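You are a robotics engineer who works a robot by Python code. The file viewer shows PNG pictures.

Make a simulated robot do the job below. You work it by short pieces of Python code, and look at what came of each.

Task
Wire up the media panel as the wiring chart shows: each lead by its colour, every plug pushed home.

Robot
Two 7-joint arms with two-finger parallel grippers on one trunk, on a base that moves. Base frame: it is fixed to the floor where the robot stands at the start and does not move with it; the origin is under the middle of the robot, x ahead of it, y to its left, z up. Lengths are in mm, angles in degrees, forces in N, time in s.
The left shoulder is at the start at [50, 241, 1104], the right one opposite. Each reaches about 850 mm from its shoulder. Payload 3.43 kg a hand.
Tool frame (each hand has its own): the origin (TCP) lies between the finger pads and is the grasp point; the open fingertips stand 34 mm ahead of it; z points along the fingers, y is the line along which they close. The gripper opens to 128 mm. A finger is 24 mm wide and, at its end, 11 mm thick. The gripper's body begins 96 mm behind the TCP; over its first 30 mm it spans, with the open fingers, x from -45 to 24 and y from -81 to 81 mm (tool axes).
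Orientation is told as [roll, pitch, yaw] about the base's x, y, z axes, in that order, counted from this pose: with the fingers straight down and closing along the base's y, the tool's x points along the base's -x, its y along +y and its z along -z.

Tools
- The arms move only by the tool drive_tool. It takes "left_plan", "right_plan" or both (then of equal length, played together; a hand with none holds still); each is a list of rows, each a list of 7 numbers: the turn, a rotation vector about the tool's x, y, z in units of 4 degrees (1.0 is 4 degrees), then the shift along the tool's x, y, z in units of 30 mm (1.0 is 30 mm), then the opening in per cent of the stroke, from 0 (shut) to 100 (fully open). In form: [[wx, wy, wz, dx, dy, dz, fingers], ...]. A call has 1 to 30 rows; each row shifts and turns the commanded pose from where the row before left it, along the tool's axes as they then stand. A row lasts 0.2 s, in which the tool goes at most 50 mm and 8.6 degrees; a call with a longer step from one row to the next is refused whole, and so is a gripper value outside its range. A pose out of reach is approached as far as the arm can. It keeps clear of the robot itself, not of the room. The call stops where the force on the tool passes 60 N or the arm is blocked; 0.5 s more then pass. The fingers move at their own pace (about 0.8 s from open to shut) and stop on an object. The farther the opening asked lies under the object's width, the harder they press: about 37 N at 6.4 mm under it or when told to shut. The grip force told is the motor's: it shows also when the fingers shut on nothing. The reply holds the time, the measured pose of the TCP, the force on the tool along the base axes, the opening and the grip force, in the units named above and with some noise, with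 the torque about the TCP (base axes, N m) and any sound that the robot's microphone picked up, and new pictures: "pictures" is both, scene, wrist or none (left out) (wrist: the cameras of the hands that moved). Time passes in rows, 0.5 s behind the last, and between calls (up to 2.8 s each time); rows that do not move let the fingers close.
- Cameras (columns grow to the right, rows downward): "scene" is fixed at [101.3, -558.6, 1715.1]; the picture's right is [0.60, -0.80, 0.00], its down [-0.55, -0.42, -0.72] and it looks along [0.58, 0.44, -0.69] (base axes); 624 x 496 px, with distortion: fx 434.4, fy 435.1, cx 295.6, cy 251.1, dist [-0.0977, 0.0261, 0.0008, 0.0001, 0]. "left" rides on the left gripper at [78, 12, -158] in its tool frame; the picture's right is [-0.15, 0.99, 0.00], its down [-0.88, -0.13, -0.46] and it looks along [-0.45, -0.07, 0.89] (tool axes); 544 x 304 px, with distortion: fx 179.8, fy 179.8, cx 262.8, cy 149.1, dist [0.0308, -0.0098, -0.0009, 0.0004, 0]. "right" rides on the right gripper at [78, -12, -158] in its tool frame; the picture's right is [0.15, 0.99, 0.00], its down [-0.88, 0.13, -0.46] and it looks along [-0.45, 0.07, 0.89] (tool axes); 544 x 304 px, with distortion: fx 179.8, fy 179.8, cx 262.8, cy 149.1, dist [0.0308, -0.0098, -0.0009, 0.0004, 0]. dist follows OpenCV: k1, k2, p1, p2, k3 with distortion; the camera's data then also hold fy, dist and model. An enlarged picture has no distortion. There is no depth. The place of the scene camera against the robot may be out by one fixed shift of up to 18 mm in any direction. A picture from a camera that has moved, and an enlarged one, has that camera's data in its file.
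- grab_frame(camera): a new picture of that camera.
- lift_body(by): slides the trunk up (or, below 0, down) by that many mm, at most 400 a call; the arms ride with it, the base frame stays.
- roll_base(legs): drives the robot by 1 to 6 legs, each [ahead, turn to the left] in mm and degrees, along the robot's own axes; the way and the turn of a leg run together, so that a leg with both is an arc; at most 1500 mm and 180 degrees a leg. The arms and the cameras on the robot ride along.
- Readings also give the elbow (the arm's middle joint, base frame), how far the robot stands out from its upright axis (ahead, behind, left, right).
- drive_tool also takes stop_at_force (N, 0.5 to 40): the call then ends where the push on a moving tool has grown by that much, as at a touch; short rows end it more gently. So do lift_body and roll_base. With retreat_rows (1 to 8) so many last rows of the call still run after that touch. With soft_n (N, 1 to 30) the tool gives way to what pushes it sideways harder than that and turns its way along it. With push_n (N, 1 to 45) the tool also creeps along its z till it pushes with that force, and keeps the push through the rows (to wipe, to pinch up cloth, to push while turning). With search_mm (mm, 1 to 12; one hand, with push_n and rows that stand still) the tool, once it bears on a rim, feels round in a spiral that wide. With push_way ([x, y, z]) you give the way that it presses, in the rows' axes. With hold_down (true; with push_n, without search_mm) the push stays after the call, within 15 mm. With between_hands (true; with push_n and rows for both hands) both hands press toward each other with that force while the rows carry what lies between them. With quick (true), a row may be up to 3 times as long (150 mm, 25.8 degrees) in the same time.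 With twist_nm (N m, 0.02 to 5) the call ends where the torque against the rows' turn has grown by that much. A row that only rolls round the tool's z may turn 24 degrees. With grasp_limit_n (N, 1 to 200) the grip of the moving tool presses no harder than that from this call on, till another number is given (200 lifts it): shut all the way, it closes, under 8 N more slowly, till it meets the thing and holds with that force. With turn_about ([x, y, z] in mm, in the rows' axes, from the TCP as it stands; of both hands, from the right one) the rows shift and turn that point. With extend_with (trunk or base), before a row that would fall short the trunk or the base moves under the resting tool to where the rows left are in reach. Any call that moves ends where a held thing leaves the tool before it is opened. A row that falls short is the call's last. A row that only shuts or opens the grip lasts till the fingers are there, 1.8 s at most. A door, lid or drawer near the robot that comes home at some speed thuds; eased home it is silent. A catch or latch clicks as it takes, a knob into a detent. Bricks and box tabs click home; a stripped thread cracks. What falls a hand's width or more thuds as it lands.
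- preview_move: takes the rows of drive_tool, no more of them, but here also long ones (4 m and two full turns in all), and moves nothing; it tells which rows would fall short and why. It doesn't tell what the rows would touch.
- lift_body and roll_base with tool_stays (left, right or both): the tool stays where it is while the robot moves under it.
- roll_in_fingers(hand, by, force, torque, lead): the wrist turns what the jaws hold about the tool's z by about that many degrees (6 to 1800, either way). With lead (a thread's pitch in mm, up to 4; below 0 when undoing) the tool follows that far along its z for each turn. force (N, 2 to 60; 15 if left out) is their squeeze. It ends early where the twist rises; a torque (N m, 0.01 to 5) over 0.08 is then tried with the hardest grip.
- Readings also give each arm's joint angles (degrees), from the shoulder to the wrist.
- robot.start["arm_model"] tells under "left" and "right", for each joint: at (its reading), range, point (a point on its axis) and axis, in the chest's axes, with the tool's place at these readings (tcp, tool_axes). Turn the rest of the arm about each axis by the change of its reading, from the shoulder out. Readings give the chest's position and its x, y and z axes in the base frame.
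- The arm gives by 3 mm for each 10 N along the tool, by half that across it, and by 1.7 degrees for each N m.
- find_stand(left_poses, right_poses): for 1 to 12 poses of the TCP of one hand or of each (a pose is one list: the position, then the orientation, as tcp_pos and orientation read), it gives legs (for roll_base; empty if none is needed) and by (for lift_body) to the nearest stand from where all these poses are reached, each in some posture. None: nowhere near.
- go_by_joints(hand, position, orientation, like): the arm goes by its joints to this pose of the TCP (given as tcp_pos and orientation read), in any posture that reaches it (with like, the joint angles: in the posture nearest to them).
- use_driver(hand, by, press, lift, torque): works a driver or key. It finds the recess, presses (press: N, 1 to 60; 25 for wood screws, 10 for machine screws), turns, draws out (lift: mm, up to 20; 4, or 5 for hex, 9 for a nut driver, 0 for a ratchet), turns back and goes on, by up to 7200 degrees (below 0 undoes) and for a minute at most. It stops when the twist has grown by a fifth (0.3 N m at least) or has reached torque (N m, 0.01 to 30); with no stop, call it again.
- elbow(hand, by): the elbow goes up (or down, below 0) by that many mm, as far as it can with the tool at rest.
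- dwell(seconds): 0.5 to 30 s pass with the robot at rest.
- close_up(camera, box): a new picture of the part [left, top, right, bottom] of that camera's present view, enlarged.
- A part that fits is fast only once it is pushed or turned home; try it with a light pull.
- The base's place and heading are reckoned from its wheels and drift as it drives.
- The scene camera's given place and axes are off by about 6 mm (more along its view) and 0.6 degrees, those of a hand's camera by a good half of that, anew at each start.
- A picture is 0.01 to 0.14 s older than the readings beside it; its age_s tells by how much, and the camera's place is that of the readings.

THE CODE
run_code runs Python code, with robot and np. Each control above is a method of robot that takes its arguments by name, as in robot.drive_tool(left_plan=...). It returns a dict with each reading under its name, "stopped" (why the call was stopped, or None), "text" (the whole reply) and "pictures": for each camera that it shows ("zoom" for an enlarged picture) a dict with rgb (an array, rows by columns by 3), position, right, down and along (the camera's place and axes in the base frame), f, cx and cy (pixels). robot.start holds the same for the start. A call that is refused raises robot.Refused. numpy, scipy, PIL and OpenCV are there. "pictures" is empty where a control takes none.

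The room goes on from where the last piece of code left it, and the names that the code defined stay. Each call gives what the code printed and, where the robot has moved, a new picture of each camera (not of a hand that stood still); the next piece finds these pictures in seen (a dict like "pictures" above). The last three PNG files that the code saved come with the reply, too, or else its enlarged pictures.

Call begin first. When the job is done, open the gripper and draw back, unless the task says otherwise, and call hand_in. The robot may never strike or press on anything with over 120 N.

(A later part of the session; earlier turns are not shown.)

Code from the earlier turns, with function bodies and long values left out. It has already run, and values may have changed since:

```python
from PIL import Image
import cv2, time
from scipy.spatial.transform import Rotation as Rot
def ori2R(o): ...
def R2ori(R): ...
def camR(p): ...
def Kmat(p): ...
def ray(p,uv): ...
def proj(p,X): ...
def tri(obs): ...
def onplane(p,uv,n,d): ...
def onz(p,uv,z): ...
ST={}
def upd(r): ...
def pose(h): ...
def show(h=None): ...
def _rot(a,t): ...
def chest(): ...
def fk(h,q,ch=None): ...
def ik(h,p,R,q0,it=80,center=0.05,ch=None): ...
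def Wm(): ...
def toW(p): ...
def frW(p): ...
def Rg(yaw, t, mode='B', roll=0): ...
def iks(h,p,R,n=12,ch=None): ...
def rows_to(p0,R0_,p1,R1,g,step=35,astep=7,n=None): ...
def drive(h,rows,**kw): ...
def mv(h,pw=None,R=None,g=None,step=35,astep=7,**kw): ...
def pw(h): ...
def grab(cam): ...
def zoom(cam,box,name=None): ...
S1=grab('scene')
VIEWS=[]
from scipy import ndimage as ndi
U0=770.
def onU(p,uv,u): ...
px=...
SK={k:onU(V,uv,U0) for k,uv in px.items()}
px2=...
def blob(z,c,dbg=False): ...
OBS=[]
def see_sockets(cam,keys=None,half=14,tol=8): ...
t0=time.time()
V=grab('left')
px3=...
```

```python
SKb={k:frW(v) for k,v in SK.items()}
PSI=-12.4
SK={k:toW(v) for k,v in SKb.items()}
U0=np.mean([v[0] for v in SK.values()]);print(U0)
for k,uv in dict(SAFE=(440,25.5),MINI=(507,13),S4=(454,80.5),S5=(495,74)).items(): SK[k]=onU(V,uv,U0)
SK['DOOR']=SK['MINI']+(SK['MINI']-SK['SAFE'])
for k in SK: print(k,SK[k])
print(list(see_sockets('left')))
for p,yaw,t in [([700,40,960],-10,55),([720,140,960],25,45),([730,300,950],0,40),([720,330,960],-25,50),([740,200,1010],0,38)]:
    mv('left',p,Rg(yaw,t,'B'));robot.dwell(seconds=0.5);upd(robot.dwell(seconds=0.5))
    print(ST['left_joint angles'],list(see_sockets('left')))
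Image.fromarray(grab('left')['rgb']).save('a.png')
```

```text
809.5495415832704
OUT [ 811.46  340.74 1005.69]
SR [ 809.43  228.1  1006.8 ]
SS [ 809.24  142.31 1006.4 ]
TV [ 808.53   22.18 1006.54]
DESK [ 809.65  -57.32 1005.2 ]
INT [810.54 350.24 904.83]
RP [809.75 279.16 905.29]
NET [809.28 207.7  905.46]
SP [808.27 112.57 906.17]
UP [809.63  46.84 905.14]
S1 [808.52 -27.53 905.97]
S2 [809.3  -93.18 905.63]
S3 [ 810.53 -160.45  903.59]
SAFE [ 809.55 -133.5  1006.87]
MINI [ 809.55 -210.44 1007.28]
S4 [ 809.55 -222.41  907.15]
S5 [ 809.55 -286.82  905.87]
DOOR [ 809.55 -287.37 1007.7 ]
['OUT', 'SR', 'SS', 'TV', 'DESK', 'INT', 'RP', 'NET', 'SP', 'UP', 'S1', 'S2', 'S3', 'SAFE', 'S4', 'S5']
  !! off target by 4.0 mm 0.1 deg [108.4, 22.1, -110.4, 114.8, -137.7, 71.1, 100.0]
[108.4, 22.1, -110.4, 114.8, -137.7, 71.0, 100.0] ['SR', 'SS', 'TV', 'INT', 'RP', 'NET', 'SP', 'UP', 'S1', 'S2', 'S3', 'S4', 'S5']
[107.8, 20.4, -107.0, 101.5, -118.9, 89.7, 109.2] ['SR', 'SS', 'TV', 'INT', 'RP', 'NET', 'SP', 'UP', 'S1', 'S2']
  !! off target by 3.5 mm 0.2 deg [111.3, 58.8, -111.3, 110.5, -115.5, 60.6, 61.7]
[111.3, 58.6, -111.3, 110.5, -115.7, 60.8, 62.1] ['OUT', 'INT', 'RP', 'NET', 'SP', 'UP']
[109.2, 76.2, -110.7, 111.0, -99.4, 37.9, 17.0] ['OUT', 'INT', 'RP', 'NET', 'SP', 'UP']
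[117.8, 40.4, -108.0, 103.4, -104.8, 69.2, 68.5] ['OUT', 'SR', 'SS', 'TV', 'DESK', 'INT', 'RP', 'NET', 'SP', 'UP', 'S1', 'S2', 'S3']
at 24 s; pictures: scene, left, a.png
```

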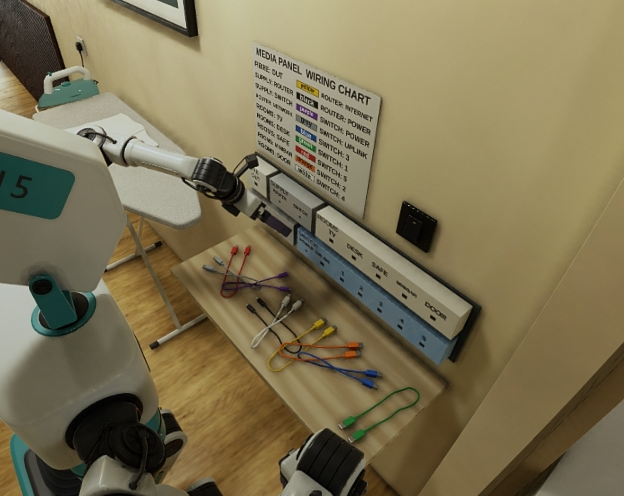

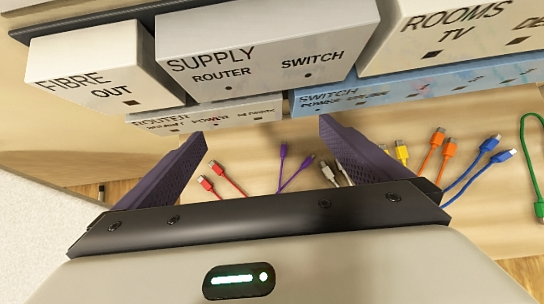

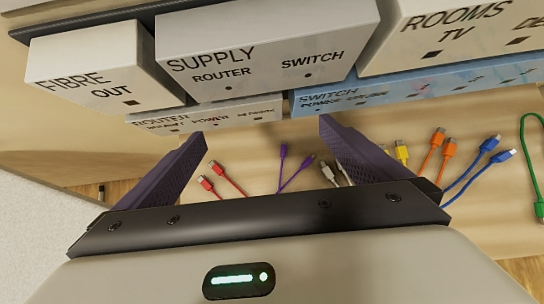

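```python
from scipy.optimize import least_squares
HE={'left':np.zeros(6),'right':np.zeros(6),'scene':np.zeros(6)}
def corr(p,he=None):
    he=HE[p.get('cam','scene')] if he is None else he
    R=camR(p);q=dict(p);q['position']=p['position']+R@he[:3]
    R2=R@Rot.from_rotvec(np.radians(he[3:6])).as_matrix();q['right'],q['down'],q['along']=R2.T
    return q
def BA(cams,verbose=True):
    obs=[o for o in OBS if o['cam'] in cams]
    keys=sorted({o['k'] for o in obs});views=sorted({(o['cam'],o['view']) for o in obs})
    ki={k:i for i,k in enumerate(keys)};vi={k:i for i,k in enumerate(views)}
    Rs=np.array([camR(o['p']) for o in obs]);Ps=np.array([o['p']['position'] for o in obs])
    nn=np.array([[(o['uv'][0]-o['p']['cx'])/o['p']['f'],(o['uv'][1]-o['p']['cy'])/o['p']['f'],1] for o in obs]);nn/=np.linalg.norm(nn,axis=1)[:,None]
    K=np.array([ki[o['k']] for o in obs]);Vv=np.array([vi[(o['cam'],o['view'])] for o in obs]);C=np.array([cams.index(o['cam']) for o in obs])
    nc,nk,nv=len(cams),len(keys),len(views)
    def un(x): return x[:6*nc].reshape(nc,6),x[6*nc:6*nc+3*nk].reshape(nk,3),x[6*nc+3*nk:].reshape(nv,6)
    def res(x,parts=False):
        he,X,dv=un(x);h=he[C]+dv[Vv]
        c=np.einsum('nij,ni->nj',Rs,frW(X)[K]-Ps)-h[:,:3]
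        c=Rot.from_rotvec(np.radians(h[:,3:])).inv().apply(c)
        r=np.cross(c,nn)
        if parts: return r
        pri=np.array([[3,3,3,.4,.4,.4] if c_!='scene' else [15,15,15,1,1,1] for c_ in cams])
        return np.r_[(r/np.where(np.array([o['cam']=='scene' for o in obs]),.4,.15)[:,None]).ravel(),(he/pri).ravel(),(dv/np.array([.3,.3,.3,.06,.06,.06])).ravel(),(X[:,0]-X[:,0].mean())/3]
    x0=np.r_[np.concatenate([HE[c] for c in cams]),np.concatenate([SK[k] for k in keys]),np.zeros(6*nv)]
    s=least_squares(res,x0,loss='soft_l1',f_scale=2)
    he,X,dv=un(s.x);r=np.linalg.norm(res(s.x,True),axis=1)
    cov=np.linalg.inv(s.jac.T@s.jac);sd=np.sqrt(np.diag(cov))
    if verbose:
        print('he',he,'sd',sd[:6*nc]);print('res rms',np.sqrt((r**2).mean()),'max',r.max());print(dv)
        for k in keys: print(k,X[ki[k]],sd[6*nc+3*ki[k]:6*nc+3*ki[k]+3],(K==ki[k]).sum())
    return he,dict(zip(keys,X))
he,X=BA(['left'])
for o in OBS[::12]:
    p,R=o['p']['tool'];print(R.T@(o['p']['position']-p),R.T@o['p']['along'],R.T@o['p']['right'])
```

```text
he [[ 1.92  2.02  2.53  0.23 -0.09 -0.34]] sd [0.76 0.66 1.11 0.1  0.08 0.09]
res rms 0.04733324699501835 max 0.2079713128893819
[[ 0.07 -0.53 -0.16  0.06  0.01 -0.01]
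 [-0.26  0.24 -0.45 -0.04 -0.02 -0.06]
 [ 0.09 -0.03  0.37 -0.01 -0.03  0.02]
 [ 0.32  0.11  0.09 -0.02  0.01 -0.02]
 [ 0.21 -0.34  0.04  0.05  0.03 -0.01]
 [-0.08  0.15 -0.1  -0.01  0.01  0.01]
 [-0.36  0.3   0.2  -0.02 -0.01  0.08]]
DESK [ 809.55  -55.72 1005.31] [0.83 0.83 1.16] 3
INT [806.64 347.46 905.36] [0.6  0.67 1.16] 7
NET [807.6  207.42 905.37] [0.56 0.67 1.11] 7
OUT [ 806.79  337.45 1005.39] [0.57 0.67 1.15] 5
RP [807.15 277.44 905.31] [0.56 0.67 1.13] 7
S1 [809.27 -27.55 905.39] [0.76 0.78 1.18] 5
S2 [809.89 -92.59 905.31] [0.85 0.89 1.22] 5
S3 [ 810.22 -157.38  905.36] [0.95 1.07 1.27] 4
S4 [ 808.88 -219.8   907.35] [2.95 4.11 3.29] 2
S5 [ 808.39 -282.54  908.37] [2.96 5.01 3.31] 2
SAFE [ 808.42 -131.94 1006.31] [3.17 3.25 2.28] 1
SP [808.3  112.42 905.33] [0.6  0.69 1.12] 7
SR [ 807.62  227.43 1005.26] [0.55 0.66 1.13] 5
SS [ 808.17  142.37 1005.28] [0.59 0.66 1.13] 5
TV [ 809.04   22.32 1005.35] [0.72 0.71 1.14] 5
UP [808.79  47.41 905.33] [0.66 0.71 1.14] 7
[  77.23   12.27 -159.85] [-0.45 -0.07  0.89] [-0.15  0.99  0.  ]
[  77.23   12.27 -159.85] [-0.45 -0.07  0.89] [-0.15  0.99  0.  ]
[  77.06   11.02 -159.2 ] [-0.45 -0.07  0.89] [-0.15  0.99 -0.  ]
[  77.04   11.37 -159.07] [-0.45 -0.07  0.89] [-0.14  0.99 -0.  ]
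[  76.84   10.64 -158.55] [-0.45 -0.07  0.89] [-0.15  0.99 -0.  ]
[  77.46   12.97 -159.72] [-0.45 -0.07  0.89] [-0.15  0.99  0.  ]
[  77.25   11.94 -157.66] [-0.45 -0.07  0.89] [-0.15  0.99  0.  ]
at 24 s; pictures: none, as the robot has not moved
```

```python
HE['left']=he[0]
for k in X: SK[k]=X[k]
SKb={k:frW(v) for k,v in SK.items()};PSI=-12.0;SK={k:toW(v) for k,v in SKb.items()}
for k in SK: print(k,SK[k])
for i in range(6):
    r=upd(robot.dwell(seconds=0.5));g=grab('left');p,R=pose('left')
    print(r['left_tcp_pos'],r['left_orientation'],r['left_contact_force'],g['position'],np.round(g['along'],4).tolist(),R.T@(g['position']-p),r['chest position'])
print(r['text'])
```

```text
OUT [ 809.12  331.81 1005.39]
SR [ 809.18  221.78 1005.26]
SS [ 809.15  136.72 1005.28]
TV [ 809.18   16.68 1005.35]
DESK [ 809.15  -61.37 1005.31]
INT [809.05 341.82 905.36]
RP [809.06 271.8  905.31]
NET [809.03 201.78 905.37]
SP [809.06 106.77 905.33]
UP [809.1   41.76 905.33]
S1 [809.06 -33.2  905.39]
S2 [809.23 -98.24 905.31]
S3 [ 809.1  -163.03  905.36]
SAFE [ 807.48 -137.58 1006.31]
MINI [ 808.06 -216.08 1007.28]
S4 [ 807.33 -225.45  907.35]
S5 [ 806.39 -288.18  908.37]
DOOR [ 807.52 -293.01 1007.7 ]
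[764.7, 35.5, 1011.5] [-0.2, 38.1, 167.5] [0.1, -0.9, 1.2] [ 726.4   31.1 1183.2] [0.2046, 0.0259, -0.9785] [  77.27   12.04 -157.64] [149.4, -0.9, 1099.6]
[764.7, 35.5, 1011.5] [-0.2, 38.1, 167.5] [-0.3, -0.1, 0.6] [ 726.4   31.2 1183.1] [0.2045, 0.0259, -0.9785] [  77.19   11.94 -157.58] [149.4, -0.9, 1099.6]
[764.7, 35.5, 1011.5] [-0.2, 38.1, 167.5] [-0.3, 1.2, 0.6] [ 726.4   31.2 1183.1] [0.2045, 0.0259, -0.9785] [  77.19   11.94 -157.58] [149.4, -0.9, 1099.6]
[764.7, 35.5, 1011.5] [-0.2, 38.1, 167.5] [-0.4, 0.0, -0.4] [ 726.4   31.2 1183.1] [0.2045, 0.0259, -0.9785] [  77.19   11.94 -157.58] [149.4, -0.9, 1099.6]
[764.7, 35.5, 1011.5] [-0.2, 38.1, 167.5] [0.3, 0.0, -0.7] [ 726.4   31.2 1183.1] [0.2045, 0.0259, -0.9785] [  77.19   11.94 -157.58] [149.4, -0.9, 1099.6]
[764.7, 35.5, 1011.5] [-0.2, 38.1, 167.5] [0.4, -0.2, 0.7] [ 726.4   31.2 1183.1] [0.2045, 0.0259, -0.9785] [  77.19   11.94 -157.58] [149.4, -0.9, 1099.6]
t: 27.1
left_tcp_pos: [764.7, 35.5, 1011.5]
left_orientation: [-0.2, 38.1, 167.5]
left_contact_force: [0.4, -0.2, 0.7]
left_mean force: [0.33, -0.06, -0.01]
left_ft_torque: [-0.04, 0.02, 0.0]
left_gripper_width: 128.1
left_grip_force: 0.0
left_joint angles: [117.7, 40.4, -108.0, 103.4, -104.8, 69.2, 68.5]
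left_elbow: [517.1, 346.9, 1209.5]
right_tcp_pos: [272.0, -493.6, 1000.5]
right_orientation: [-0.1, 0.0, -14.0]
right_contact_force: [-0.4, 0.4, 0.0]
right_mean force: [-0.52, -0.25, 0.24]
right_ft_torque: [-0.01, 0.01, -0.01]
right_gripper_width: 128.0
right_grip_force: 0.0
right_joint angles: [47.9, 122.5, -33.7, 126.5, 118.0, -91.7, 15.2]
right_elbow: [-28.9, -480.4, 1218.4]
trunk travel left (down, up): [-275.0, 126.0]
robot x, y, heading: [147.0, 0.4, -13.8]
stands out: [621.0, 280.0, 495.0, 577.0]
chest position: [149.4, -0.9, 1099.6]
chest axes: [[0.9701, -0.2427, 0.0], [0.2427, 0.9701, 0.0], [0.0, 0.0, 1.0]]
at 27 s; pictures: scene
```

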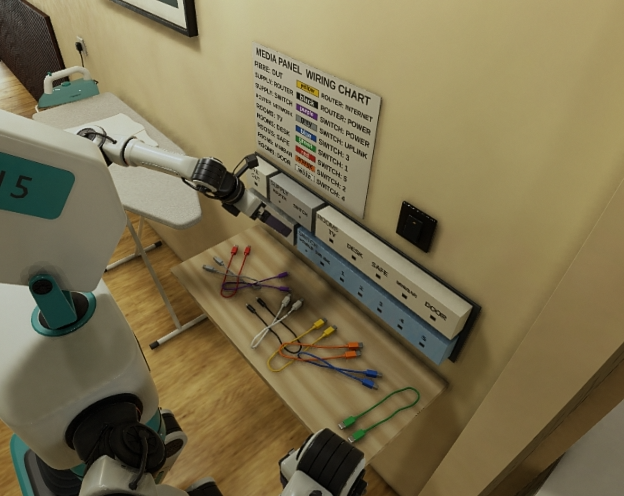

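```python
U0=809.1
for k in SK: SK[k][0]=U0;SK[k][2]=905.35 if SK[k][2]<950 else 1005.3
mv('left',[650,270,1000],Rg(0,25,'B'))
p=frW([520,-380,1020]);R=Rg(0,30,'B')
for o in iks('right',p,R,16): print(o[0].round(),round(o[1]),o[2].round())
q,err,mar,P=ik('right',p,R,[88,72,-83,124,-100,68,47]);print(q,err,mar)
try:
    r=upd(robot.go_by_joints(hand='right',position=p.tolist(),orientation=R2ori(R).tolist(),like=q.tolist()));print(r['stopped'])
except robot.Refused as e: print('refused',e)
show()
```

```text
[  48.  104.  -26.  129.   96.  -75. -148.] 15 [ 142. -515. 1159.]
[  72.   97.  -46.  129.   93.  -83. -148.] 15 [ 157. -522. 1123.]
[ 35. 113. -19. 129. -79.  65.  30.] 15 [ 126. -499. 1208.]
[ 75.  97. -49. 129. -88.  84.  32.] 15 [ 158. -522. 1121.]
[ 62.2   98.9  -37.35 129.22 -86.33  80.96  32.02] 4.907818512283111e-13 14.77701534534404
None
left [690.2, 129.5, 1000.3] [0.0, 25.1, 167.7] F [1.1, 0.3, 0.2] w 128.1 g 0.1 q [123.0, 57.1, -108.5, 115.1, -91.6, 78.1, 59.2]
right [427.8, -480.3, 1020.0] [-0.2, 30.1, 168.0] F [-0.2, 0.5, -0.3] w 128.0 g 0.1 q [60.7, 99.9, -36.6, 129.2, -85.8, 79.6, 31.5]
at 34 s; pictures: scene, right, left
```

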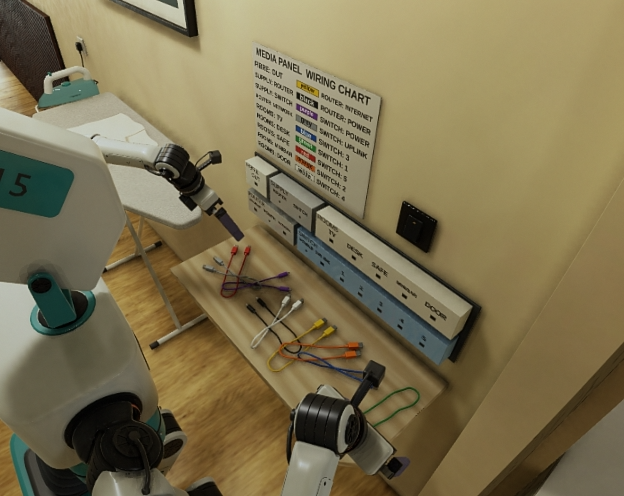

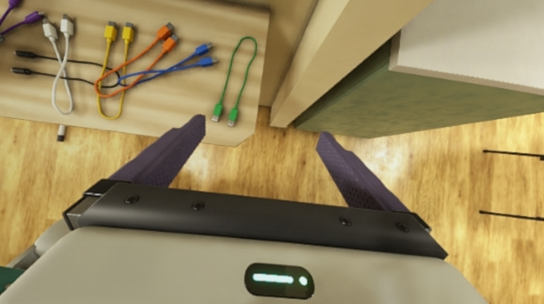

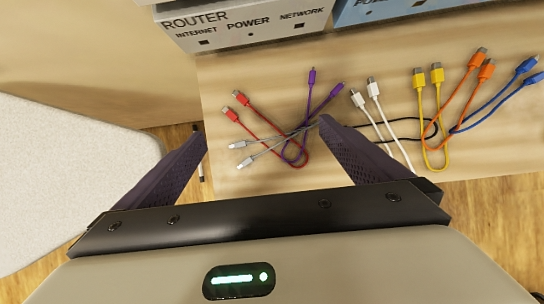

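```python
Rr=seen['right'];Ll=seen['left'];S2=seen['scene']
for uv in [(270,126),(287,128),(290,127),(370,139),(260,106),(544,105)]: print(uv,toW(onz(Rr,uv,0)))
for z in (700,800,900,1000): print(z,toW(onz(Rr,(391,70),z)),toW(onz(Rr,(399,32),z)))
for uv in [(270,10),(252,135),(237,146),(100,124)]: print('shelf',uv,toW(onz(Rr,uv,780)))
for uv in [(196,58),(213,198),(400,180)]: print('shelfL',uv,toW(onz(Ll,uv,780)))
X,e=tri([(S2,(200,214)),(Ll,(160,143))]);print('board',toW(X),e)
for uv in [(160,143),(148,130),(168,160),(0,95)]: print(toW(onz(Ll,uv,X[2])))
for uv in [(200,214),(186,226),(165,222),(188,155)]: print(toW(onz(S2,uv,X[2])))
zoom('right',[240,0,544,170],'a.png');zoom('scene',[380,150,624,496],'b.png');
```

```text
(270, 126) [ 737.42 -475.47    0.  ]
(287, 128) [ 740.07 -591.85    0.  ]
(290, 127) [ 749.69 -611.39    0.  ]
(370, 139) [  743.39 -1175.55     0.  ]
(260, 106) [ 862.34 -391.19    0.  ]
(544, 105) [ 1176.21 -2486.62    -0.  ]
700 [ 815.75 -746.48  700.  ] [ 933.15 -758.83  700.  ]
800 [ 753.72 -670.93  800.  ] [ 847.49 -680.8   800.  ]
900 [ 691.68 -595.38  900.  ] [ 761.83 -602.76  900.  ]
1000 [ 629.64 -519.84 1000.  ] [ 676.17 -524.73 1000.  ]
shelf (270, 10) [ 863.16 -371.97  780.  ]
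shelf (252, 135) [ 560.73 -368.39  780.  ]
shelf (237, 146) [ 530.73 -337.54  780.  ]
shelf (100, 124) [538.65 -40.25 780.  ]
shelfL (196, 58) [858.23 405.1  780.  ]
shelfL (213, 198) [545.82 413.95 780.  ]
shelfL (400, 180) [537.69  11.08 780.  ]
board [676.19 456.83 874.72] [1.91, 1.91]
[677.47 455.22 874.72]
[702.45 472.61 874.72]
[646.53 445.85 874.72]
[802.01 734.73 874.72]
[675.21 458.78 874.72]
[612.82 437.41 874.72]
[573.65 496.52 874.72]
[825.4  788.24 874.72]
at 34 s; pictures: a.png, b.png
```

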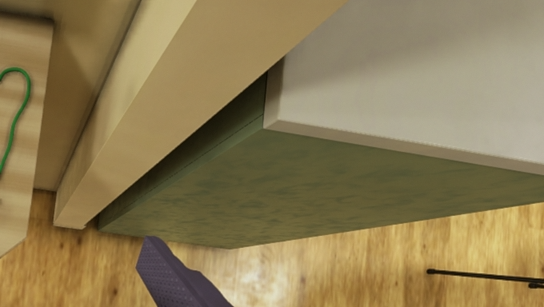

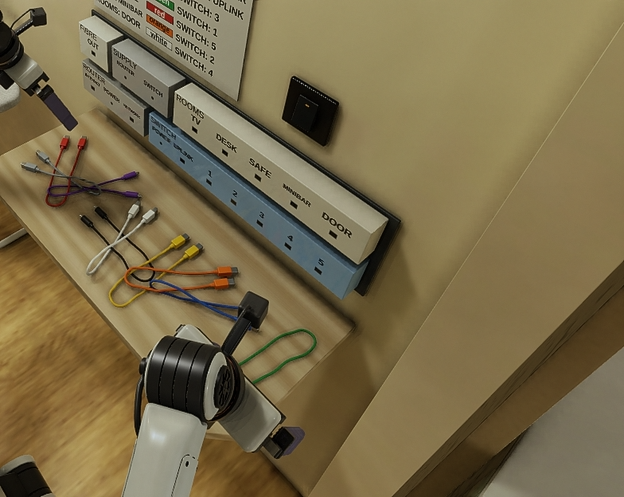

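```python
SK['SAFE'][1]=-139.4;SK['MINI'][1]=-217.4;SK['DOOR'][1]=-295.4;SK['S4'][1]=-228.1;SK['S5'][1]=-293.1
mv('right',[650,-250,1020],Rg(0,45,'B'))
for p,yaw,t in [([700,-230,1000],0,60),([720,-260,970],-22,50),([720,-130,960],20,52),([735,-200,1010],0,38),([720,-60,990],-15,50)]:
    mv('right',p,Rg(yaw,t,'B'));upd(robot.dwell(seconds=0.5))
    print(ST['right_joint angles'],list(see_sockets('right')))
mv('right',[600,-330,1020],Rg(0,25,'B'))
Image.fromarray(grab('right')['rgb']).save('a.png')
```

```text
[58.0, 56.4, -49.6, 127.0, -147.4, 77.2, 57.5] ['TV', 'DESK', 'SP', 'UP', 'S1', 'S2', 'S3', 'SAFE', 'MINI', 'S4', 'S5', 'DOOR']
  !! off target by 3.6 mm 0.3 deg [64.6, 43.9, -55.1, 113.4, -151.1, 98.0, 67.9]
[64.6, 44.0, -55.1, 113.5, -151.0, 97.9, 67.9] ['S1', 'S2', 'S3', 'SAFE', 'MINI', 'S4', 'S5', 'DOOR']
[61.3, 45.2, -54.4, 115.7, -135.0, 69.9, 40.0] ['DESK', 'NET', 'SP', 'UP', 'S1', 'S2', 'S3', 'SAFE', 'MINI', 'S4', 'S5', 'DOOR']
[76.3, 39.7, -54.4, 102.5, -126.3, 94.3, 47.0] ['TV', 'DESK', 'SP', 'UP', 'S1', 'S2', 'S3', 'SAFE', 'MINI', 'S4', 'DOOR']
  !! off target by 4.0 mm 0.3 deg [87.4, 18.7, -79.9, 103.6, -141.2, 102.0, 87.8]
[87.3, 18.9, -79.8, 103.7, -141.0, 101.8, 87.6] ['SS', 'TV', 'DESK', 'NET', 'SP', 'UP', 'S1', 'S2', 'S3', 'SAFE', 'MINI', 'S4', 'DOOR']
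  !! off target by 4.4 mm 0.3 deg [87.5, 72.6, -63.6, 116.2, -96.5, 92.6, 39.6]
at 47 s; pictures: scene, right, a.png
```

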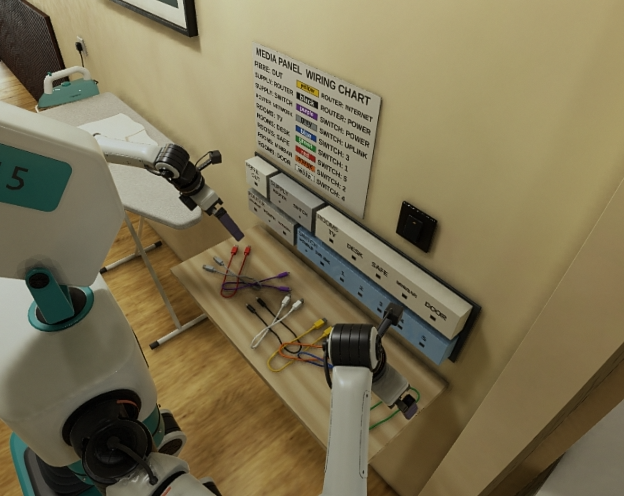

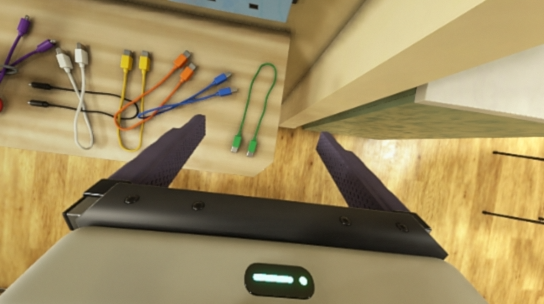

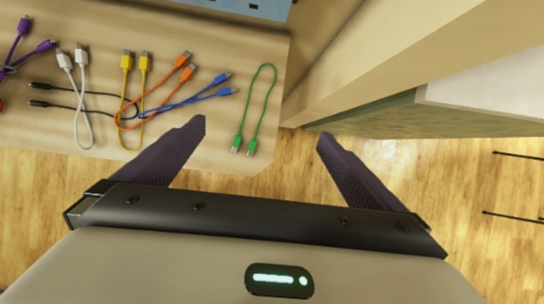

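```python
he,X=BA(['left','right'])
HE['left'],HE['right']=he
for k in X: SK[k]=X[k]
keys=list(px2)
def rs(h): return (proj(corr(S1,h),frW(np.array([SK[k] for k in keys])))-np.array([px2[k] for k in keys])).ravel()
s=least_squares(lambda h:np.r_[rs(h),h/np.array([15,15,15,1,1,1])],np.zeros(6));print(s.x,rs(s.x))
HE['scene']=s.x
```

```text
he [[ 2.41  1.51  2.68  0.22 -0.16 -0.35]
 [-0.69  0.9   1.07 -0.21  0.03  0.22]] sd [0.59 0.55 0.84 0.08 0.06 0.06 0.58 0.58 0.9  0.09 0.07 0.07]
res rms 0.05008401102052059 max 0.20773176189782946
[[ 0.11 -0.56 -0.11  0.05  0.01  0.01]
 [-0.23  0.24 -0.34 -0.04 -0.01 -0.05]
 [ 0.08 -0.04  0.56 -0.02 -0.03  0.03]
 [ 0.51  0.2   0.03 -0.01  0.01 -0.03]
 [ 0.16 -0.35 -0.03  0.06  0.04 -0.03]
 [-0.2   0.11 -0.11 -0.01 -0.02  0.01]
 [-0.34  0.26  0.13 -0.02 -0.    0.05]
 [-0.76 -0.34 -0.05  0.02 -0.09 -0.02]
 [ 0.81 -0.27 -0.3   0.04  0.01  0.02]
 [ 0.15  0.36  0.47 -0.04  0.02  0.04]
 [-0.13 -0.13  0.42  0.01  0.01 -0.01]
 [-0.04  0.48 -0.48 -0.03  0.03 -0.02]]
DESK [ 809.94  -61.84 1004.99] [0.47 0.53 0.82] 7
DOOR [ 810.5  -296.34 1004.41] [0.64 0.71 0.89] 5
INT [809.46 341.6  905.5 ] [0.56 0.59 0.9 ] 7
MINI [ 810.34 -218.09 1004.62] [0.57 0.59 0.87] 5
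NET [809.56 201.56 905.34] [0.48 0.55 0.84] 9
OUT [ 809.5   331.46 1005.55] [0.54 0.58 0.89] 5
RP [809.54 271.59 905.36] [0.51 0.56 0.86] 7
S1 [809.93 -33.66 904.87] [0.48 0.53 0.81] 10
S2 [810.09 -98.75 904.75] [0.5  0.54 0.82] 10
S3 [ 810.13 -163.83  904.57] [0.53 0.57 0.84] 9
S4 [ 810.26 -228.94  904.52] [0.58 0.62 0.87] 7
S5 [ 810.32 -294.05  904.43] [0.65 0.72 0.92] 5
SAFE [ 810.06 -139.94 1004.81] [0.5  0.55 0.84] 6
SP [809.71 106.51 905.11] [0.46 0.54 0.81] 11
SR [ 809.69  221.46 1005.29] [0.48 0.55 0.86] 5
SS [ 809.75  136.39 1005.19] [0.46 0.53 0.84] 6
TV [ 809.86   16.27 1005.12] [0.45 0.52 0.82] 8
UP [809.8   41.46 905.04] [0.46 0.53 0.81] 11
[ 14.14 -15.6   -2.02  -0.3   -0.33  -0.62] [-0.76 -1.12  1.01  0.05  1.61 -0.34 -0.71 -1.2   1.11  0.68  0.31  0.88  0.73  1.74  0.25  0.56 -0.97 -0.67 -1.93 -0.82 -0.79 -1.19  0.16  1.56]
at 47 s; pictures: none, as the robot has not moved
```

```python
SO=[]
Sx=grab('scene')
for k in SK:
    u,v=proj(corr(Sx),frW(SK[k]))[0]
    z=zoom('scene',[u-20,v-16,u+20,v+16]);c=proj(corr(z),frW(SK[k]))[0]
    b=blob(z,c)
    if b is not None and b[0]<40: SO.append((k,{a:c for a,c in z.items() if a!='rgb'},b[1:3]))
print([s[0] for s in SO],z['f'])
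def rs(h): return np.concatenate([(proj(corr(z,h),frW(SK[k]))[0]-uv)/z['f']*1000 for k,z,uv in SO])
s=least_squares(lambda h:np.r_[rs(h)/.3,h/np.array([15,15,15,1,1,1])],HE['scene'],loss='soft_l1');print(s.x,rs(s.x))
HE['scene']=s.x
def zat(cam,Xw,half=40,name=None):
    V=corr(grab(cam));H,Wd=V['rgb'].shape[:2]
    X=frW(Xw);u,v=proj(V,X)[0];d=(X-V['position'])@V['along']
    hp=max(half/d*V['f'],6);hx=hp*Wd/H
    box=[max(u-hx,0),max(v-hp,0),min(u+hx,Wd),min(v+hp,H)]
    return corr(zoom(cam,box,name))
mv('left',[690,300,890],Rg(0,22,'B'))
Image.fromarray(grab('left')['rgb']).resize((1088,608),Image.LANCZOS).save('a.png')
```

```text
['OUT', 'SR', 'SS', 'TV', 'DESK', 'INT', 'RP', 'NET', 'SP', 'UP', 'S1', 'S2', 'S3', 'SAFE', 'MINI', 'S4', 'S5', 'DOOR'] 6097.1
[ 8.39 -5.73 -9.86  0.28 -0.04 -1.15] [ 0.08  0.09  0.03  0.08 -0.01  0.03 -0.03 -0.01 -0.04 -0.03  0.04  0.03  0.    0.01 -0.07 -0.05 -0.04 -0.03 -0.01 -0.06 -0.11 -0.17 -0.01 -0.02
 -0.01 -0.01 -0.02 -0.01  0.03  0.01 -0.   -0.02 -0.   -0.    0.16  0.12]
at 48 s; pictures: scene, left, a.png
```

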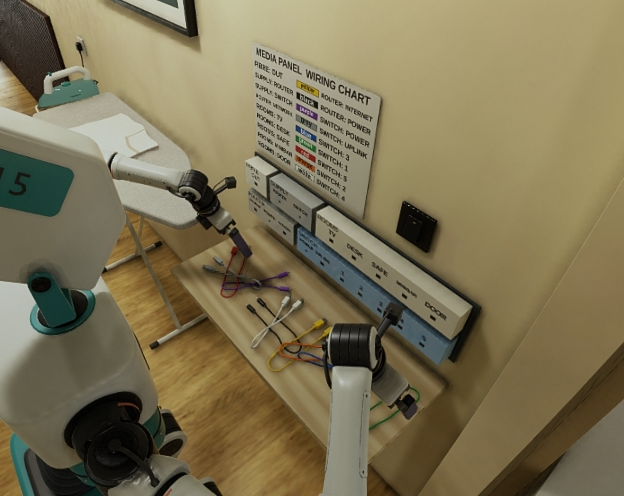

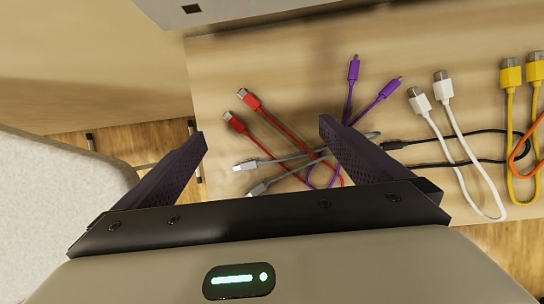

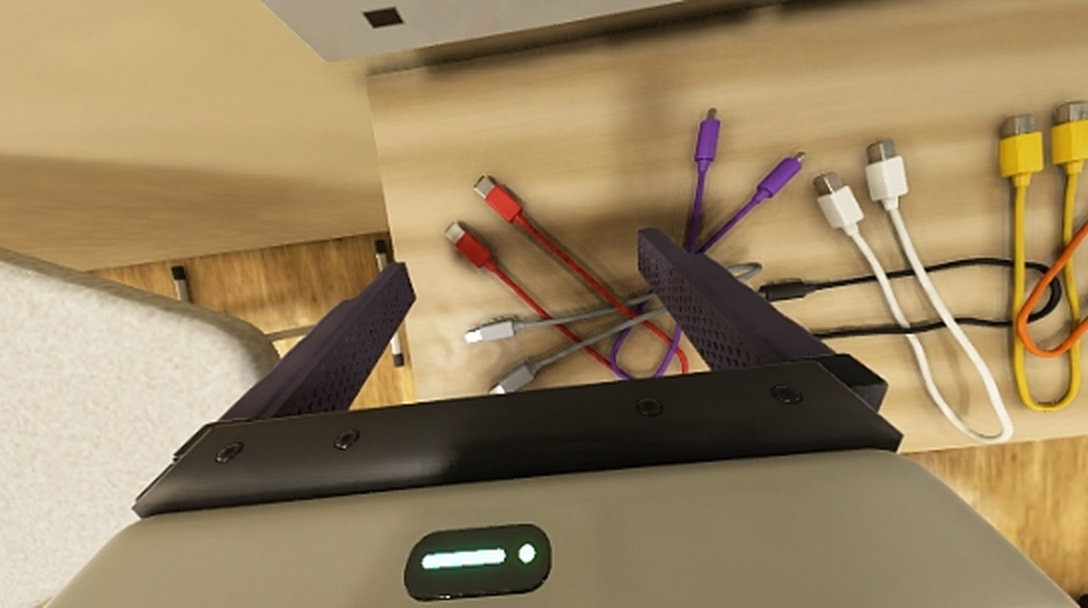

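```python
za=corr(zoom('left',[205,80,295,140],'a.png'))
zb=corr(zoom('left',[215,150,295,200],'b.png'))
zc=corr(zoom('scene',[198,242,256,280],'c.png'))
```

```text
at 48 s; pictures: a.png, b.png, c.png
```

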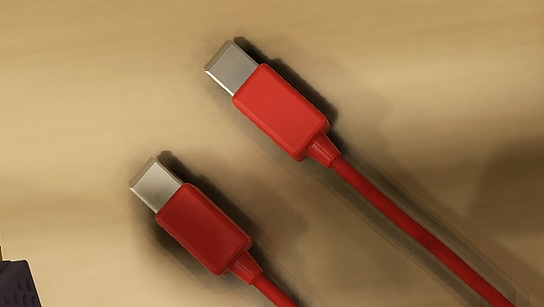

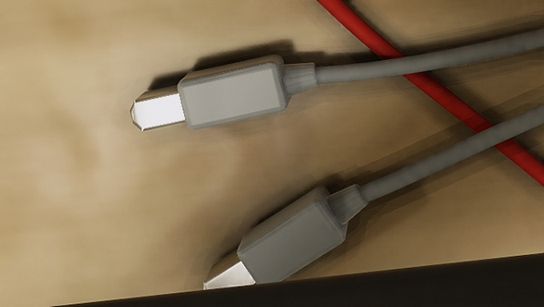

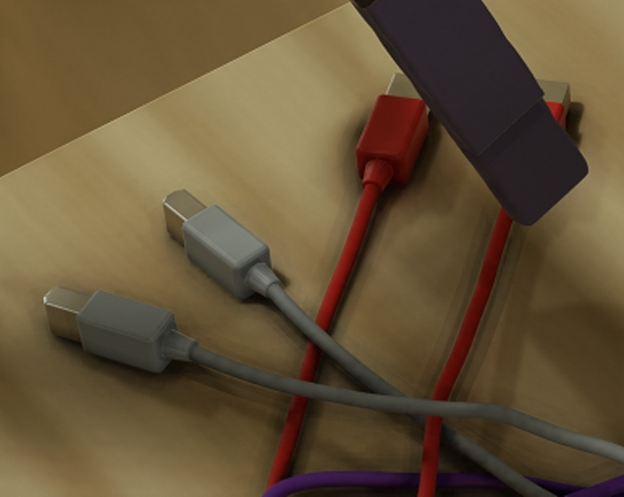

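```python
for a,b in [((183,88),(222,206)),((191,124),(193,222)),((273,65),(268,250)),((283,107),(238,266)),((315,74),(274,289))]:
    X,e=tri([(zb,a),(zc,b)]);print(toW(X),e)
def onZ(p,uv,z): return toW(onz(p,uv,z))
P=[onZ(za,uv,790) for uv in [(263,63),(231,97),(298,158),(330,124),(233,40),(204,70),(258,65),(233,95),(335,163)]]
print(np.array(P))
print('w',np.linalg.norm(P[0]-P[1]),np.linalg.norm(P[2]-P[3]),'len',np.linalg.norm(P[1]-P[2]),'tongue w',np.linalg.norm(P[4]-P[5]),'len',np.linalg.norm(P[4]-P[6]))
P=[onZ(zb,uv,792) for uv in [(135,100),(141,129),(178,93),(184,121),(130,112)]];print(np.array(P))
```

```text
[660.95 340.2  796.  ] [0.46, 0.46]
[651.43 339.82 795.65] [0.03, 0.03]
[662.99 318.28 793.63] [0.4, 0.4]
[652.44 317.13 794.71] [0.5, 0.5]
[658.5  308.88 788.06] [0.64, 0.64]
[[765.22 315.41 790.  ]
 [756.96 325.94 790.  ]
 [737.08 308.85 790.  ]
 [745.46 298.39 790.  ]
 [772.85 323.17 790.  ]
 [765.63 332.72 790.  ]
 [764.86 316.92 790.  ]
 [757.45 325.29 790.  ]
 [734.24 298.35 790.  ]]
w 13.387284547308779 13.406226345199086 len 26.21572011050782 tongue w 11.964122469271086 len 10.139728445891208
[[658.37 353.76 792.  ]
 [650.91 353.29 792.  ]
 [658.87 342.75 792.  ]
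 [651.68 342.22 792.  ]
 [655.51 355.45 792.  ]]
at 48 s; pictures: none, as the robot has not moved
```

```python
mv('left',[600,235,890],Rg(0,22,'B'))
za=zat('left',[655,230,790],75,'a.png')
zc=zat('scene',[655,230,790],70,'b.png')
```

```text
at 50 s; pictures: scene, left, a.png, b.png
```

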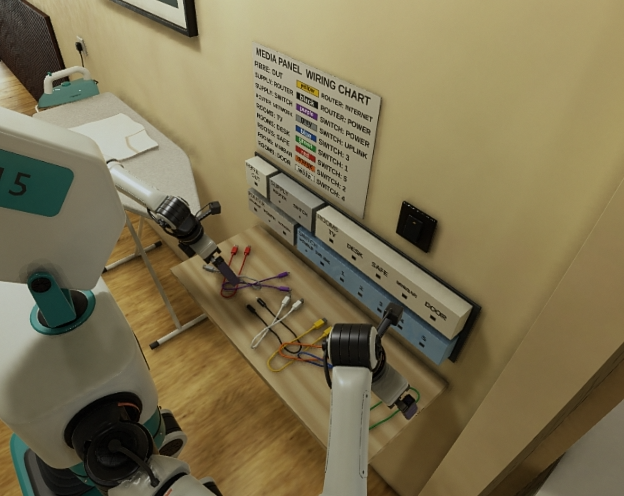

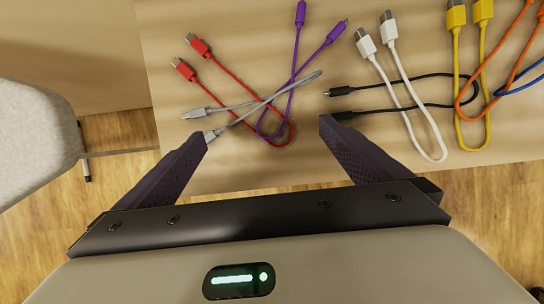

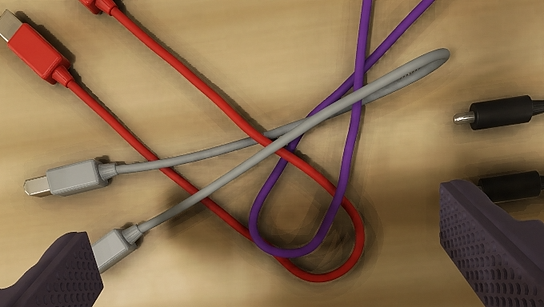

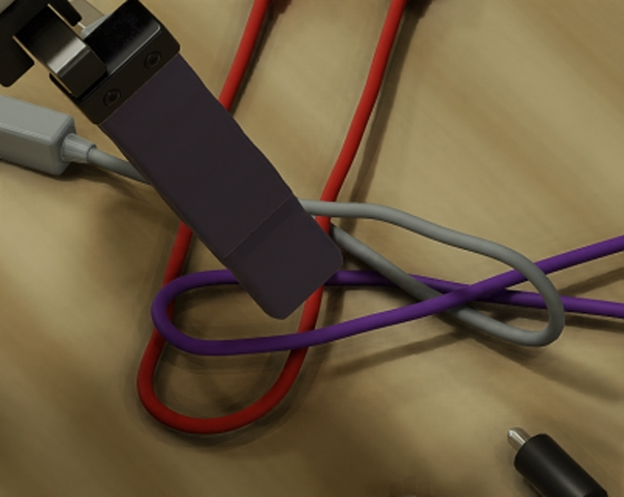

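```python
mv('right',[560,-370,1040],Rg(0,25,'B'))
mv('left',[560,20,900],Rg(0,25,'B'))
za=zat('left',[645,0,790],85,'a.png')
zc=zat('scene',[640,-20,790],75,'b.png')
zd=zat('left',[660,-110,790],70,'c.png')
```

```text
at 53 s; pictures: scene, right, left, a.png, b.png, c.png
```

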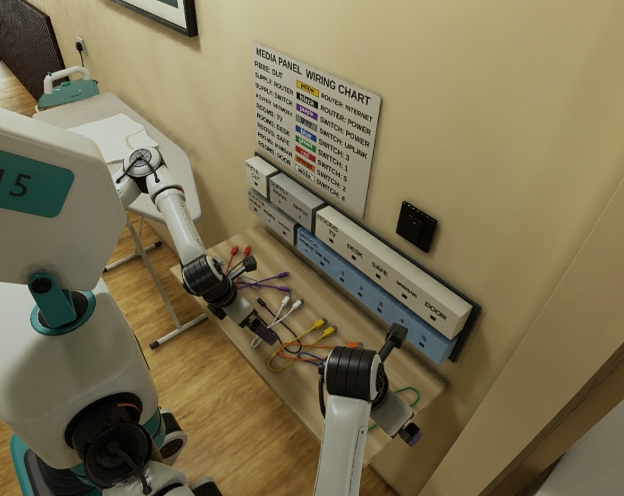

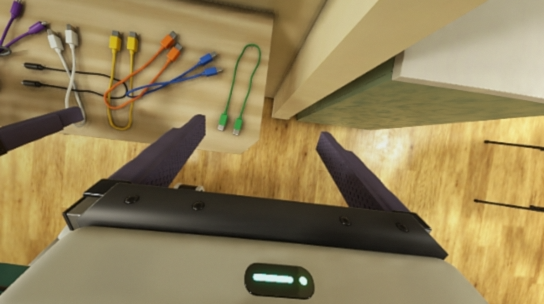

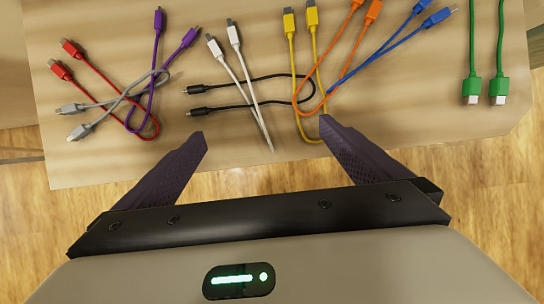

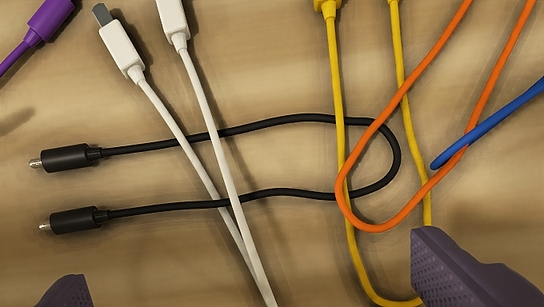

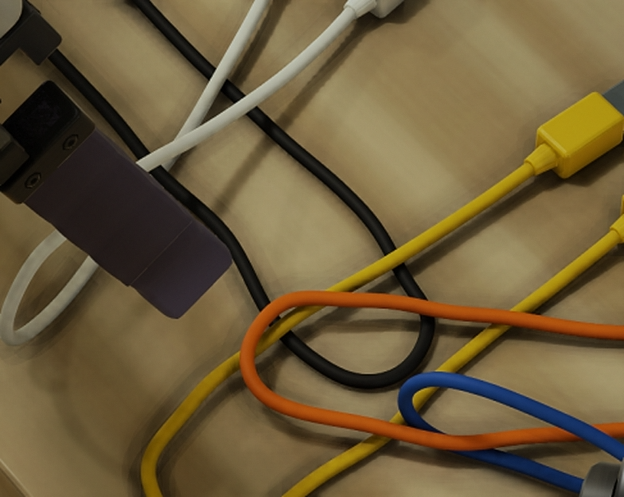

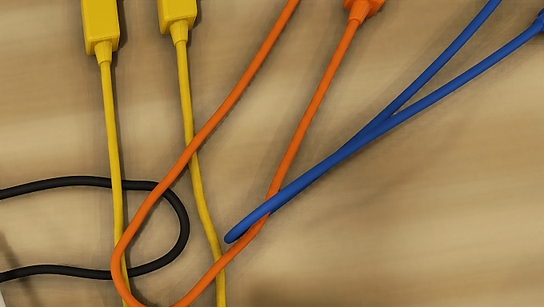

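```python
ZT=780.
DIM=dict(L=25.,W=15.,T=11.,r=1.5,D=11.,LR=25.)
def cmask(rgb,col):
    f=ndi.gaussian_filter(rgb.astype(float),(0.8,0.8,0))+1;r,g,b=f[...,0],f[...,1],f[...,2];s=r+g+b;mx=f.max(2);mn=f.min(2);sat=(mx-mn)/mx
    if col=='red': m=(g<0.45*r)&(b<0.5*r)&(g-b<0.17*r)
    elif col=='orange': m=(g<0.6*r)&(b<0.33*r)&(g-b>0.12*r)
    elif col=='yellow': m=(b<0.3*r)&(g>0.66*r)&(r>70)
    elif col=='green': m=(g>1.15*r)&(g>1.15*b)
    elif col=='blue': m=(b>1.3*r)&(b>1.15*g)
    elif col=='purple': m=(b>1.25*g)&(r>1.15*g)
    elif col=='white': m=(sat<0.3)&(mx>110)
    elif col=='grey': m=(sat<0.24)&(mx>50)
    elif col=='black': m=(mx<50)|((sat<0.3)&(mx<150))
    return ndi.binary_closing(ndi.binary_opening(m,iterations=1),iterations=2)
def Rp(yaw,pitch,roll): return Rot.from_euler('ZYX',[yaw,-pitch,roll],degrees=True).as_matrix()   # plug frame in wall frame: x nose, y width, z thickness
_sph=np.array([[x,y,z] for x in(-1,0,1) for y in(-1,0,1) for z in(-1,0,1) if(x,y,z)!=(0,0,0)],float);_sph/=np.linalg.norm(_sph,axis=1)[:,None]
def body_pts(kind,D=None):
    D=D or DIM
    if kind=='flat':
        h=np.array([D['L'],D['W'],D['T']])/2-D['r']
        return np.concatenate([np.array([sx,sy,sz])*h+D['r']*_sph[(_sph*np.array([sx,sy,sz])>=0).all(1)] for sx in(-1,1) for sy in(-1,1) for sz in(-1,1)])
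    a=np.linspace(0,2*np.pi,24,endpoint=False)
    return np.concatenate([np.c_[np.full(24,s*(D['LR']/2-e)),np.cos(a)*(D['D']/2-f),np.sin(a)*(D['D']/2-f)] for s in(-1,1) for e,f in((0,.6),(.6,0))])
TNG=dict(L=12.,W=11.7,T=8.,D=5.5,LR=9.5)
def tongue_pts(kind):
    if kind=='flat': return np.array([[DIM['L']/2+x,y*TNG['W']/2,z*TNG['T']/2] for x in(0,TNG['L']) for y in(-1,1) for z in(-1,1)])
    a=np.linspace(0,2*np.pi,12,endpoint=False)
    return np.concatenate([np.c_[np.full(12,DIM['LR']/2+x),np.cos(a)*TNG['D']/2,np.sin(a)*TNG['D']/2] for x in(0,TNG['LR'])])
def boot_pts(kind):
    a=np.linspace(0,2*np.pi,8,endpoint=False);L=DIM['L'] if kind=='flat' else DIM['LR']
    return np.concatenate([np.c_[np.full(8,-L/2-x),np.cos(a)*4.8,np.sin(a)*4.8] for x in(0,20)])
def pj(z,Xw):
    c=(frW(Xw)-z['position'])@camR(z);return c[:,:2]/c[:,2:]*z['f']+[z['cx'],z['cy']]
def hull(P): return cv2.convexHull(P.astype(np.float32))[:,0].astype(float)
def kind_of(col): return 'round' if col in('black','purple') else 'flat'
def place(x,P): return P@Rp(*x[3:6]).T+x[:3]
def outline(z,x,kind,D=None,n=72):
    H=hull(pj(z,place(x,body_pts(kind,D))));c=pj(z,x[None,:3])[0]
    a=np.linspace(0,2*np.pi,n,endpoint=False);d=np.c_[np.cos(a),np.sin(a)]
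    e=np.roll(H,-1,0)-H;N=np.c_[e[:,1],-e[:,0]];off=((H-c)*N).sum(1);N*=np.sign(off)[:,None];off=np.abs(off)
    t=(d@N.T)/np.maximum(off,1e-9);return c+d/t.max(1)[:,None]
def fit_plug(zs,col,x0,table=True,fitdim=False,name='fit.png',sig=None,excl=None):
    kind=kind_of(col);x0=np.array(x0,float);sd=[]
    for z in zs:
        m=cmask(z['rgb'],col);sc=np.linalg.norm(frW(x0[:3])-z['position'])/z['f']
        sd.append((ndi.distance_transform_edt(~m)-ndi.distance_transform_edt(m)+np.where(m,.5,-.5))*sc)
    dk=['L','W','T'] if kind=='flat' else ['LR','D']
    x=np.r_[x0,[DIM[k] for k in dk]]
    sg=np.array(sig if sig is not None else [20,20,20,30,8,25 if kind=='flat' else .01])
    for it,fs in enumerate([3,1.5,.6,.3,.25]):
        keep=[]
        for i,z in enumerate(zs):
            O=outline(z,x[:6],kind);B=hull(pj(z,place(x,boot_pts(kind)))).astype(np.float32);T=hull(pj(z,place(x,tongue_pts(kind)))).astype(np.float32)
            front=(toW(z['position'])-x[:3])@Rp(*x[3:6])[:,0]>0
            k=np.array([cv2.pointPolygonTest(B,tuple(map(float,o)),False)<0 and not((front or col in('white','grey','black')) and cv2.pointPolygonTest(T,tuple(map(float,o)),True)>-2) and 1<o[0]<z['rgb'].shape[1]-2 and 1<o[1]<z['rgb'].shape[0]-2 for o in O])
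            if excl is not None: k&=~excl(z,O)
            keep.append(k)
        def res(x):
            D=dict(DIM,**dict(zip(dk,x[6:]))) if fitdim else DIM
            r=[ndi.map_coordinates(s,outline(z,x[:6],kind,D)[k][:,::-1].T,order=1,mode='nearest') for z,s,k in zip(zs,sd,keep)]
            low=place(x,body_pts(kind,D))[:,2].min()
            return np.r_[np.concatenate(r),(x[:6]-x0)/sg*.5,[(low-ZT)*(.3 if table else 0)],(x[6:]-[DIM[k] for k in dk])*.05]
        s=least_squares(res,x,loss='cauchy',f_scale=fs,diff_step=None,x_scale=np.r_[1,1,1,5,5,8,np.ones(len(dk))],jac=lambda x:np.array([(res(x+e)-res(x-e))/(2*e.sum()) for e in np.diag(np.r_[.1,.1,.1,.5,.5,.5,np.full(len(dk),.1)])]).T,max_nfev=25);x=s.x
    r=res(x)[:-7-len(dk)]
    if name: overlay(zs,x,kind,name,col)
    print(col,'x',x[:6].round(1),'low',round(place(x,body_pts(kind))[:,2].min(),1),'med',round(np.median(np.abs(r)),2),'inl',round((np.abs(r)<.5).mean(),2),x[6:].round(2) if fitdim else '')
    return x[:6]
def overlay(zs,x,kind,name,col=None):
    ims=[]
    for z in zs:
        im=z['rgb'].copy()
        if col:
            m=cmask(im,col);im[m&~ndi.binary_erosion(m)]=(255,0,255)
        for P,c in((body_pts(kind),(0,255,255)),(tongue_pts(kind),(255,255,255))):
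            cv2.polylines(im,[(hull(pj(z,place(x,P)))*8).astype(np.int32)],True,c,1,cv2.LINE_AA,3)
        ims.append(cv2.resize(im,(int(im.shape[1]*400/im.shape[0]),400)))
    Image.fromarray(np.hstack(ims)).save(name)
mv('left',[600,-40,920],Rg(0,25,'B'))
V=corr(grab('left'))
Image.fromarray(V['rgb']).resize((1088,608),Image.LANCZOS).save('a.png')
```

```text
at 54 s; pictures: scene, left, a.png
```

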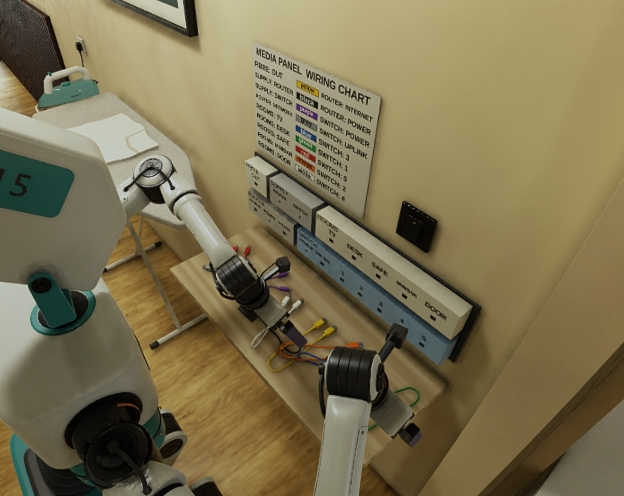

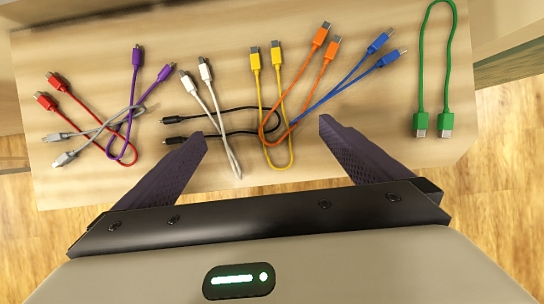

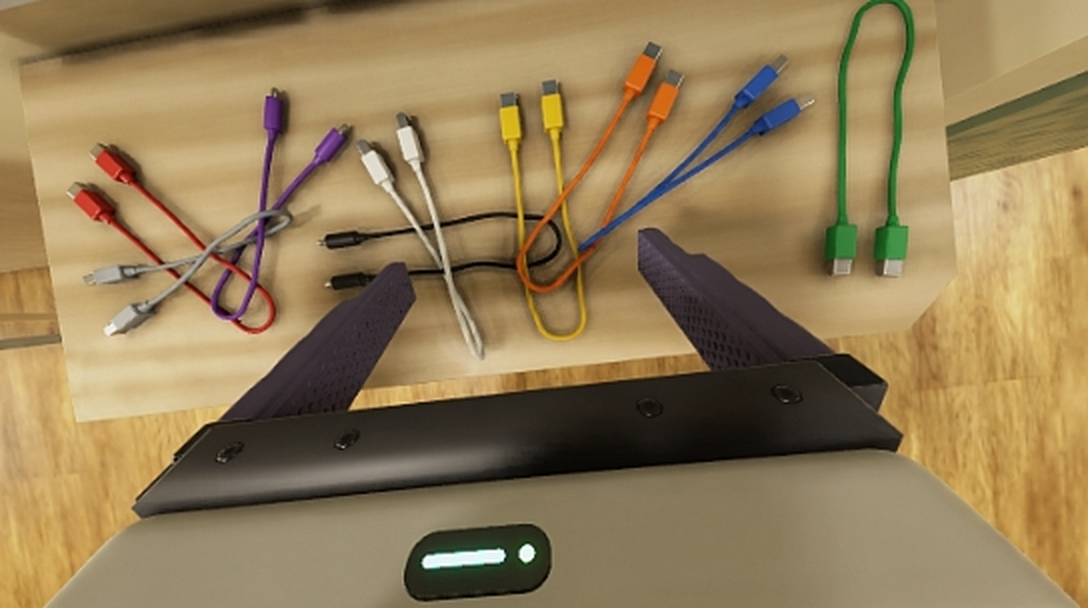

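```python
def guess(V,c,tip,roll=0,s=1):
    a=onZ(V,np.array(c)/s,786);b=onZ(V,np.array(tip)/s,786);d=b-a
    return np.r_[a,np.degrees(np.arctan2(d[1],d[0])),0,roll]
G=dict(y1=guess(V,(511,123),(510,95),0,2),y2=guess(V,(554,111),(551,82),0,2),o1=guess(V,(642,72),(654,44),0,2),o2=guess(V,(665,101),(675,71),0,2),
 b1=guess(V,(757,83),(783,59),90,2),b2=guess(V,(779,115),(812,100),90,2),p1=guess(V,(274,115),(274,90),0,2),p2=guess(V,(329,146),(347,127),0,2),
 w1=guess(V,(377,168),(360,142),90,2),w2=guess(V,(411,146),(403,114),90,2),k1=guess(V,(343,240),(319,243),0,2),k2=guess(V,(352,281),(325,285),0,2),
 r1=guess(V,(117,166),(93,148),0,2),r2=guess(V,(92,205),(70,187),0,2),e1=guess(V,(113,274),(85,276),90,2),e2=guess(V,(130,318),(107,331),90,2),g1=guess(V,(842,242),(840,272),0,2),g2=guess(V,(892,242),(888,272),0,2))
for k in G: print(k,G[k].round())
def look(x,cams,half=26): return [zat(c,x[:3],half) for c in cams]
for k,col,nm in [('y1','yellow',None),('y2','yellow','a.png'),('o1','orange',None),('p2','purple','b.png'),('w2','white','c.png')]:
    zs=look(G[k],['left','scene']);G[k]=fit_plug(zs,col,G[k],table=False,fitdim=True,name=nm)
```

```text
y1 [735. -39. 786.  -5.   0.   0.]
y2 [739. -76. 786.  -1.   0.   0.]
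o1 [ 758. -149.  786.  -30.    0.    0.]
o2 [ 732. -164.  786.  -25.    0.    0.]
b1 [ 734. -235.  786.  -55.    0.   90.]
b2 [ 707. -249.  786.  -74.    0.   90.]
p1 [773. 163. 786. -10.   0.   0.]
p2 [740. 119. 786. -54.   0.   0.]
w1 [716.  80. 786.  26.   0.  90.]
w2 [730.  48. 786.   6.   0.  90.]
k1 [659. 119. 786.  89.   0.   0.]
k2 [623. 117. 786.  91.   0.   0.]
r1 [751. 314. 786.  47.   0.   0.]
r2 [720. 344. 786.  44.   0.   0.]
e1 [657. 335. 786.  86.   0.  90.]
e2 [616. 326. 786. 110.   0.  90.]
g1 [ 602. -286.  786.  171.    0.    0.]
g2 [ 597. -321.  786.  168.    0.    0.]
yellow x [733.3 -39.  786.7  -0.6  -1.1   0.4] low 781.0 med 0.06 inl 0.98 [25.29 15.08 12.11]
yellow x [737.4 -74.1 786.3  -0.    0.5  -0.2] low 780.6 med 0.05 inl 0.98 [25.32 15.12 12.1 ]
orange x [ 754.5 -146.7  791.2  -34.1   -6.7    1.5] low 784.3 med 0.17 inl 0.78 [27.42 15.89  2.46]
purple x [738.7 114.8 790.2 -48.   -2.3  -0. ] low 784.2 med 0.06 inl 0.97 [25.47 12.72]
white x [729.5  49.8 784.3   5.6   6.7  97.9] low 775.1 med 0.06 inl 0.9 [23.92 23.24 10.17]
at 54 s; pictures: a.png, b.png, c.png
```

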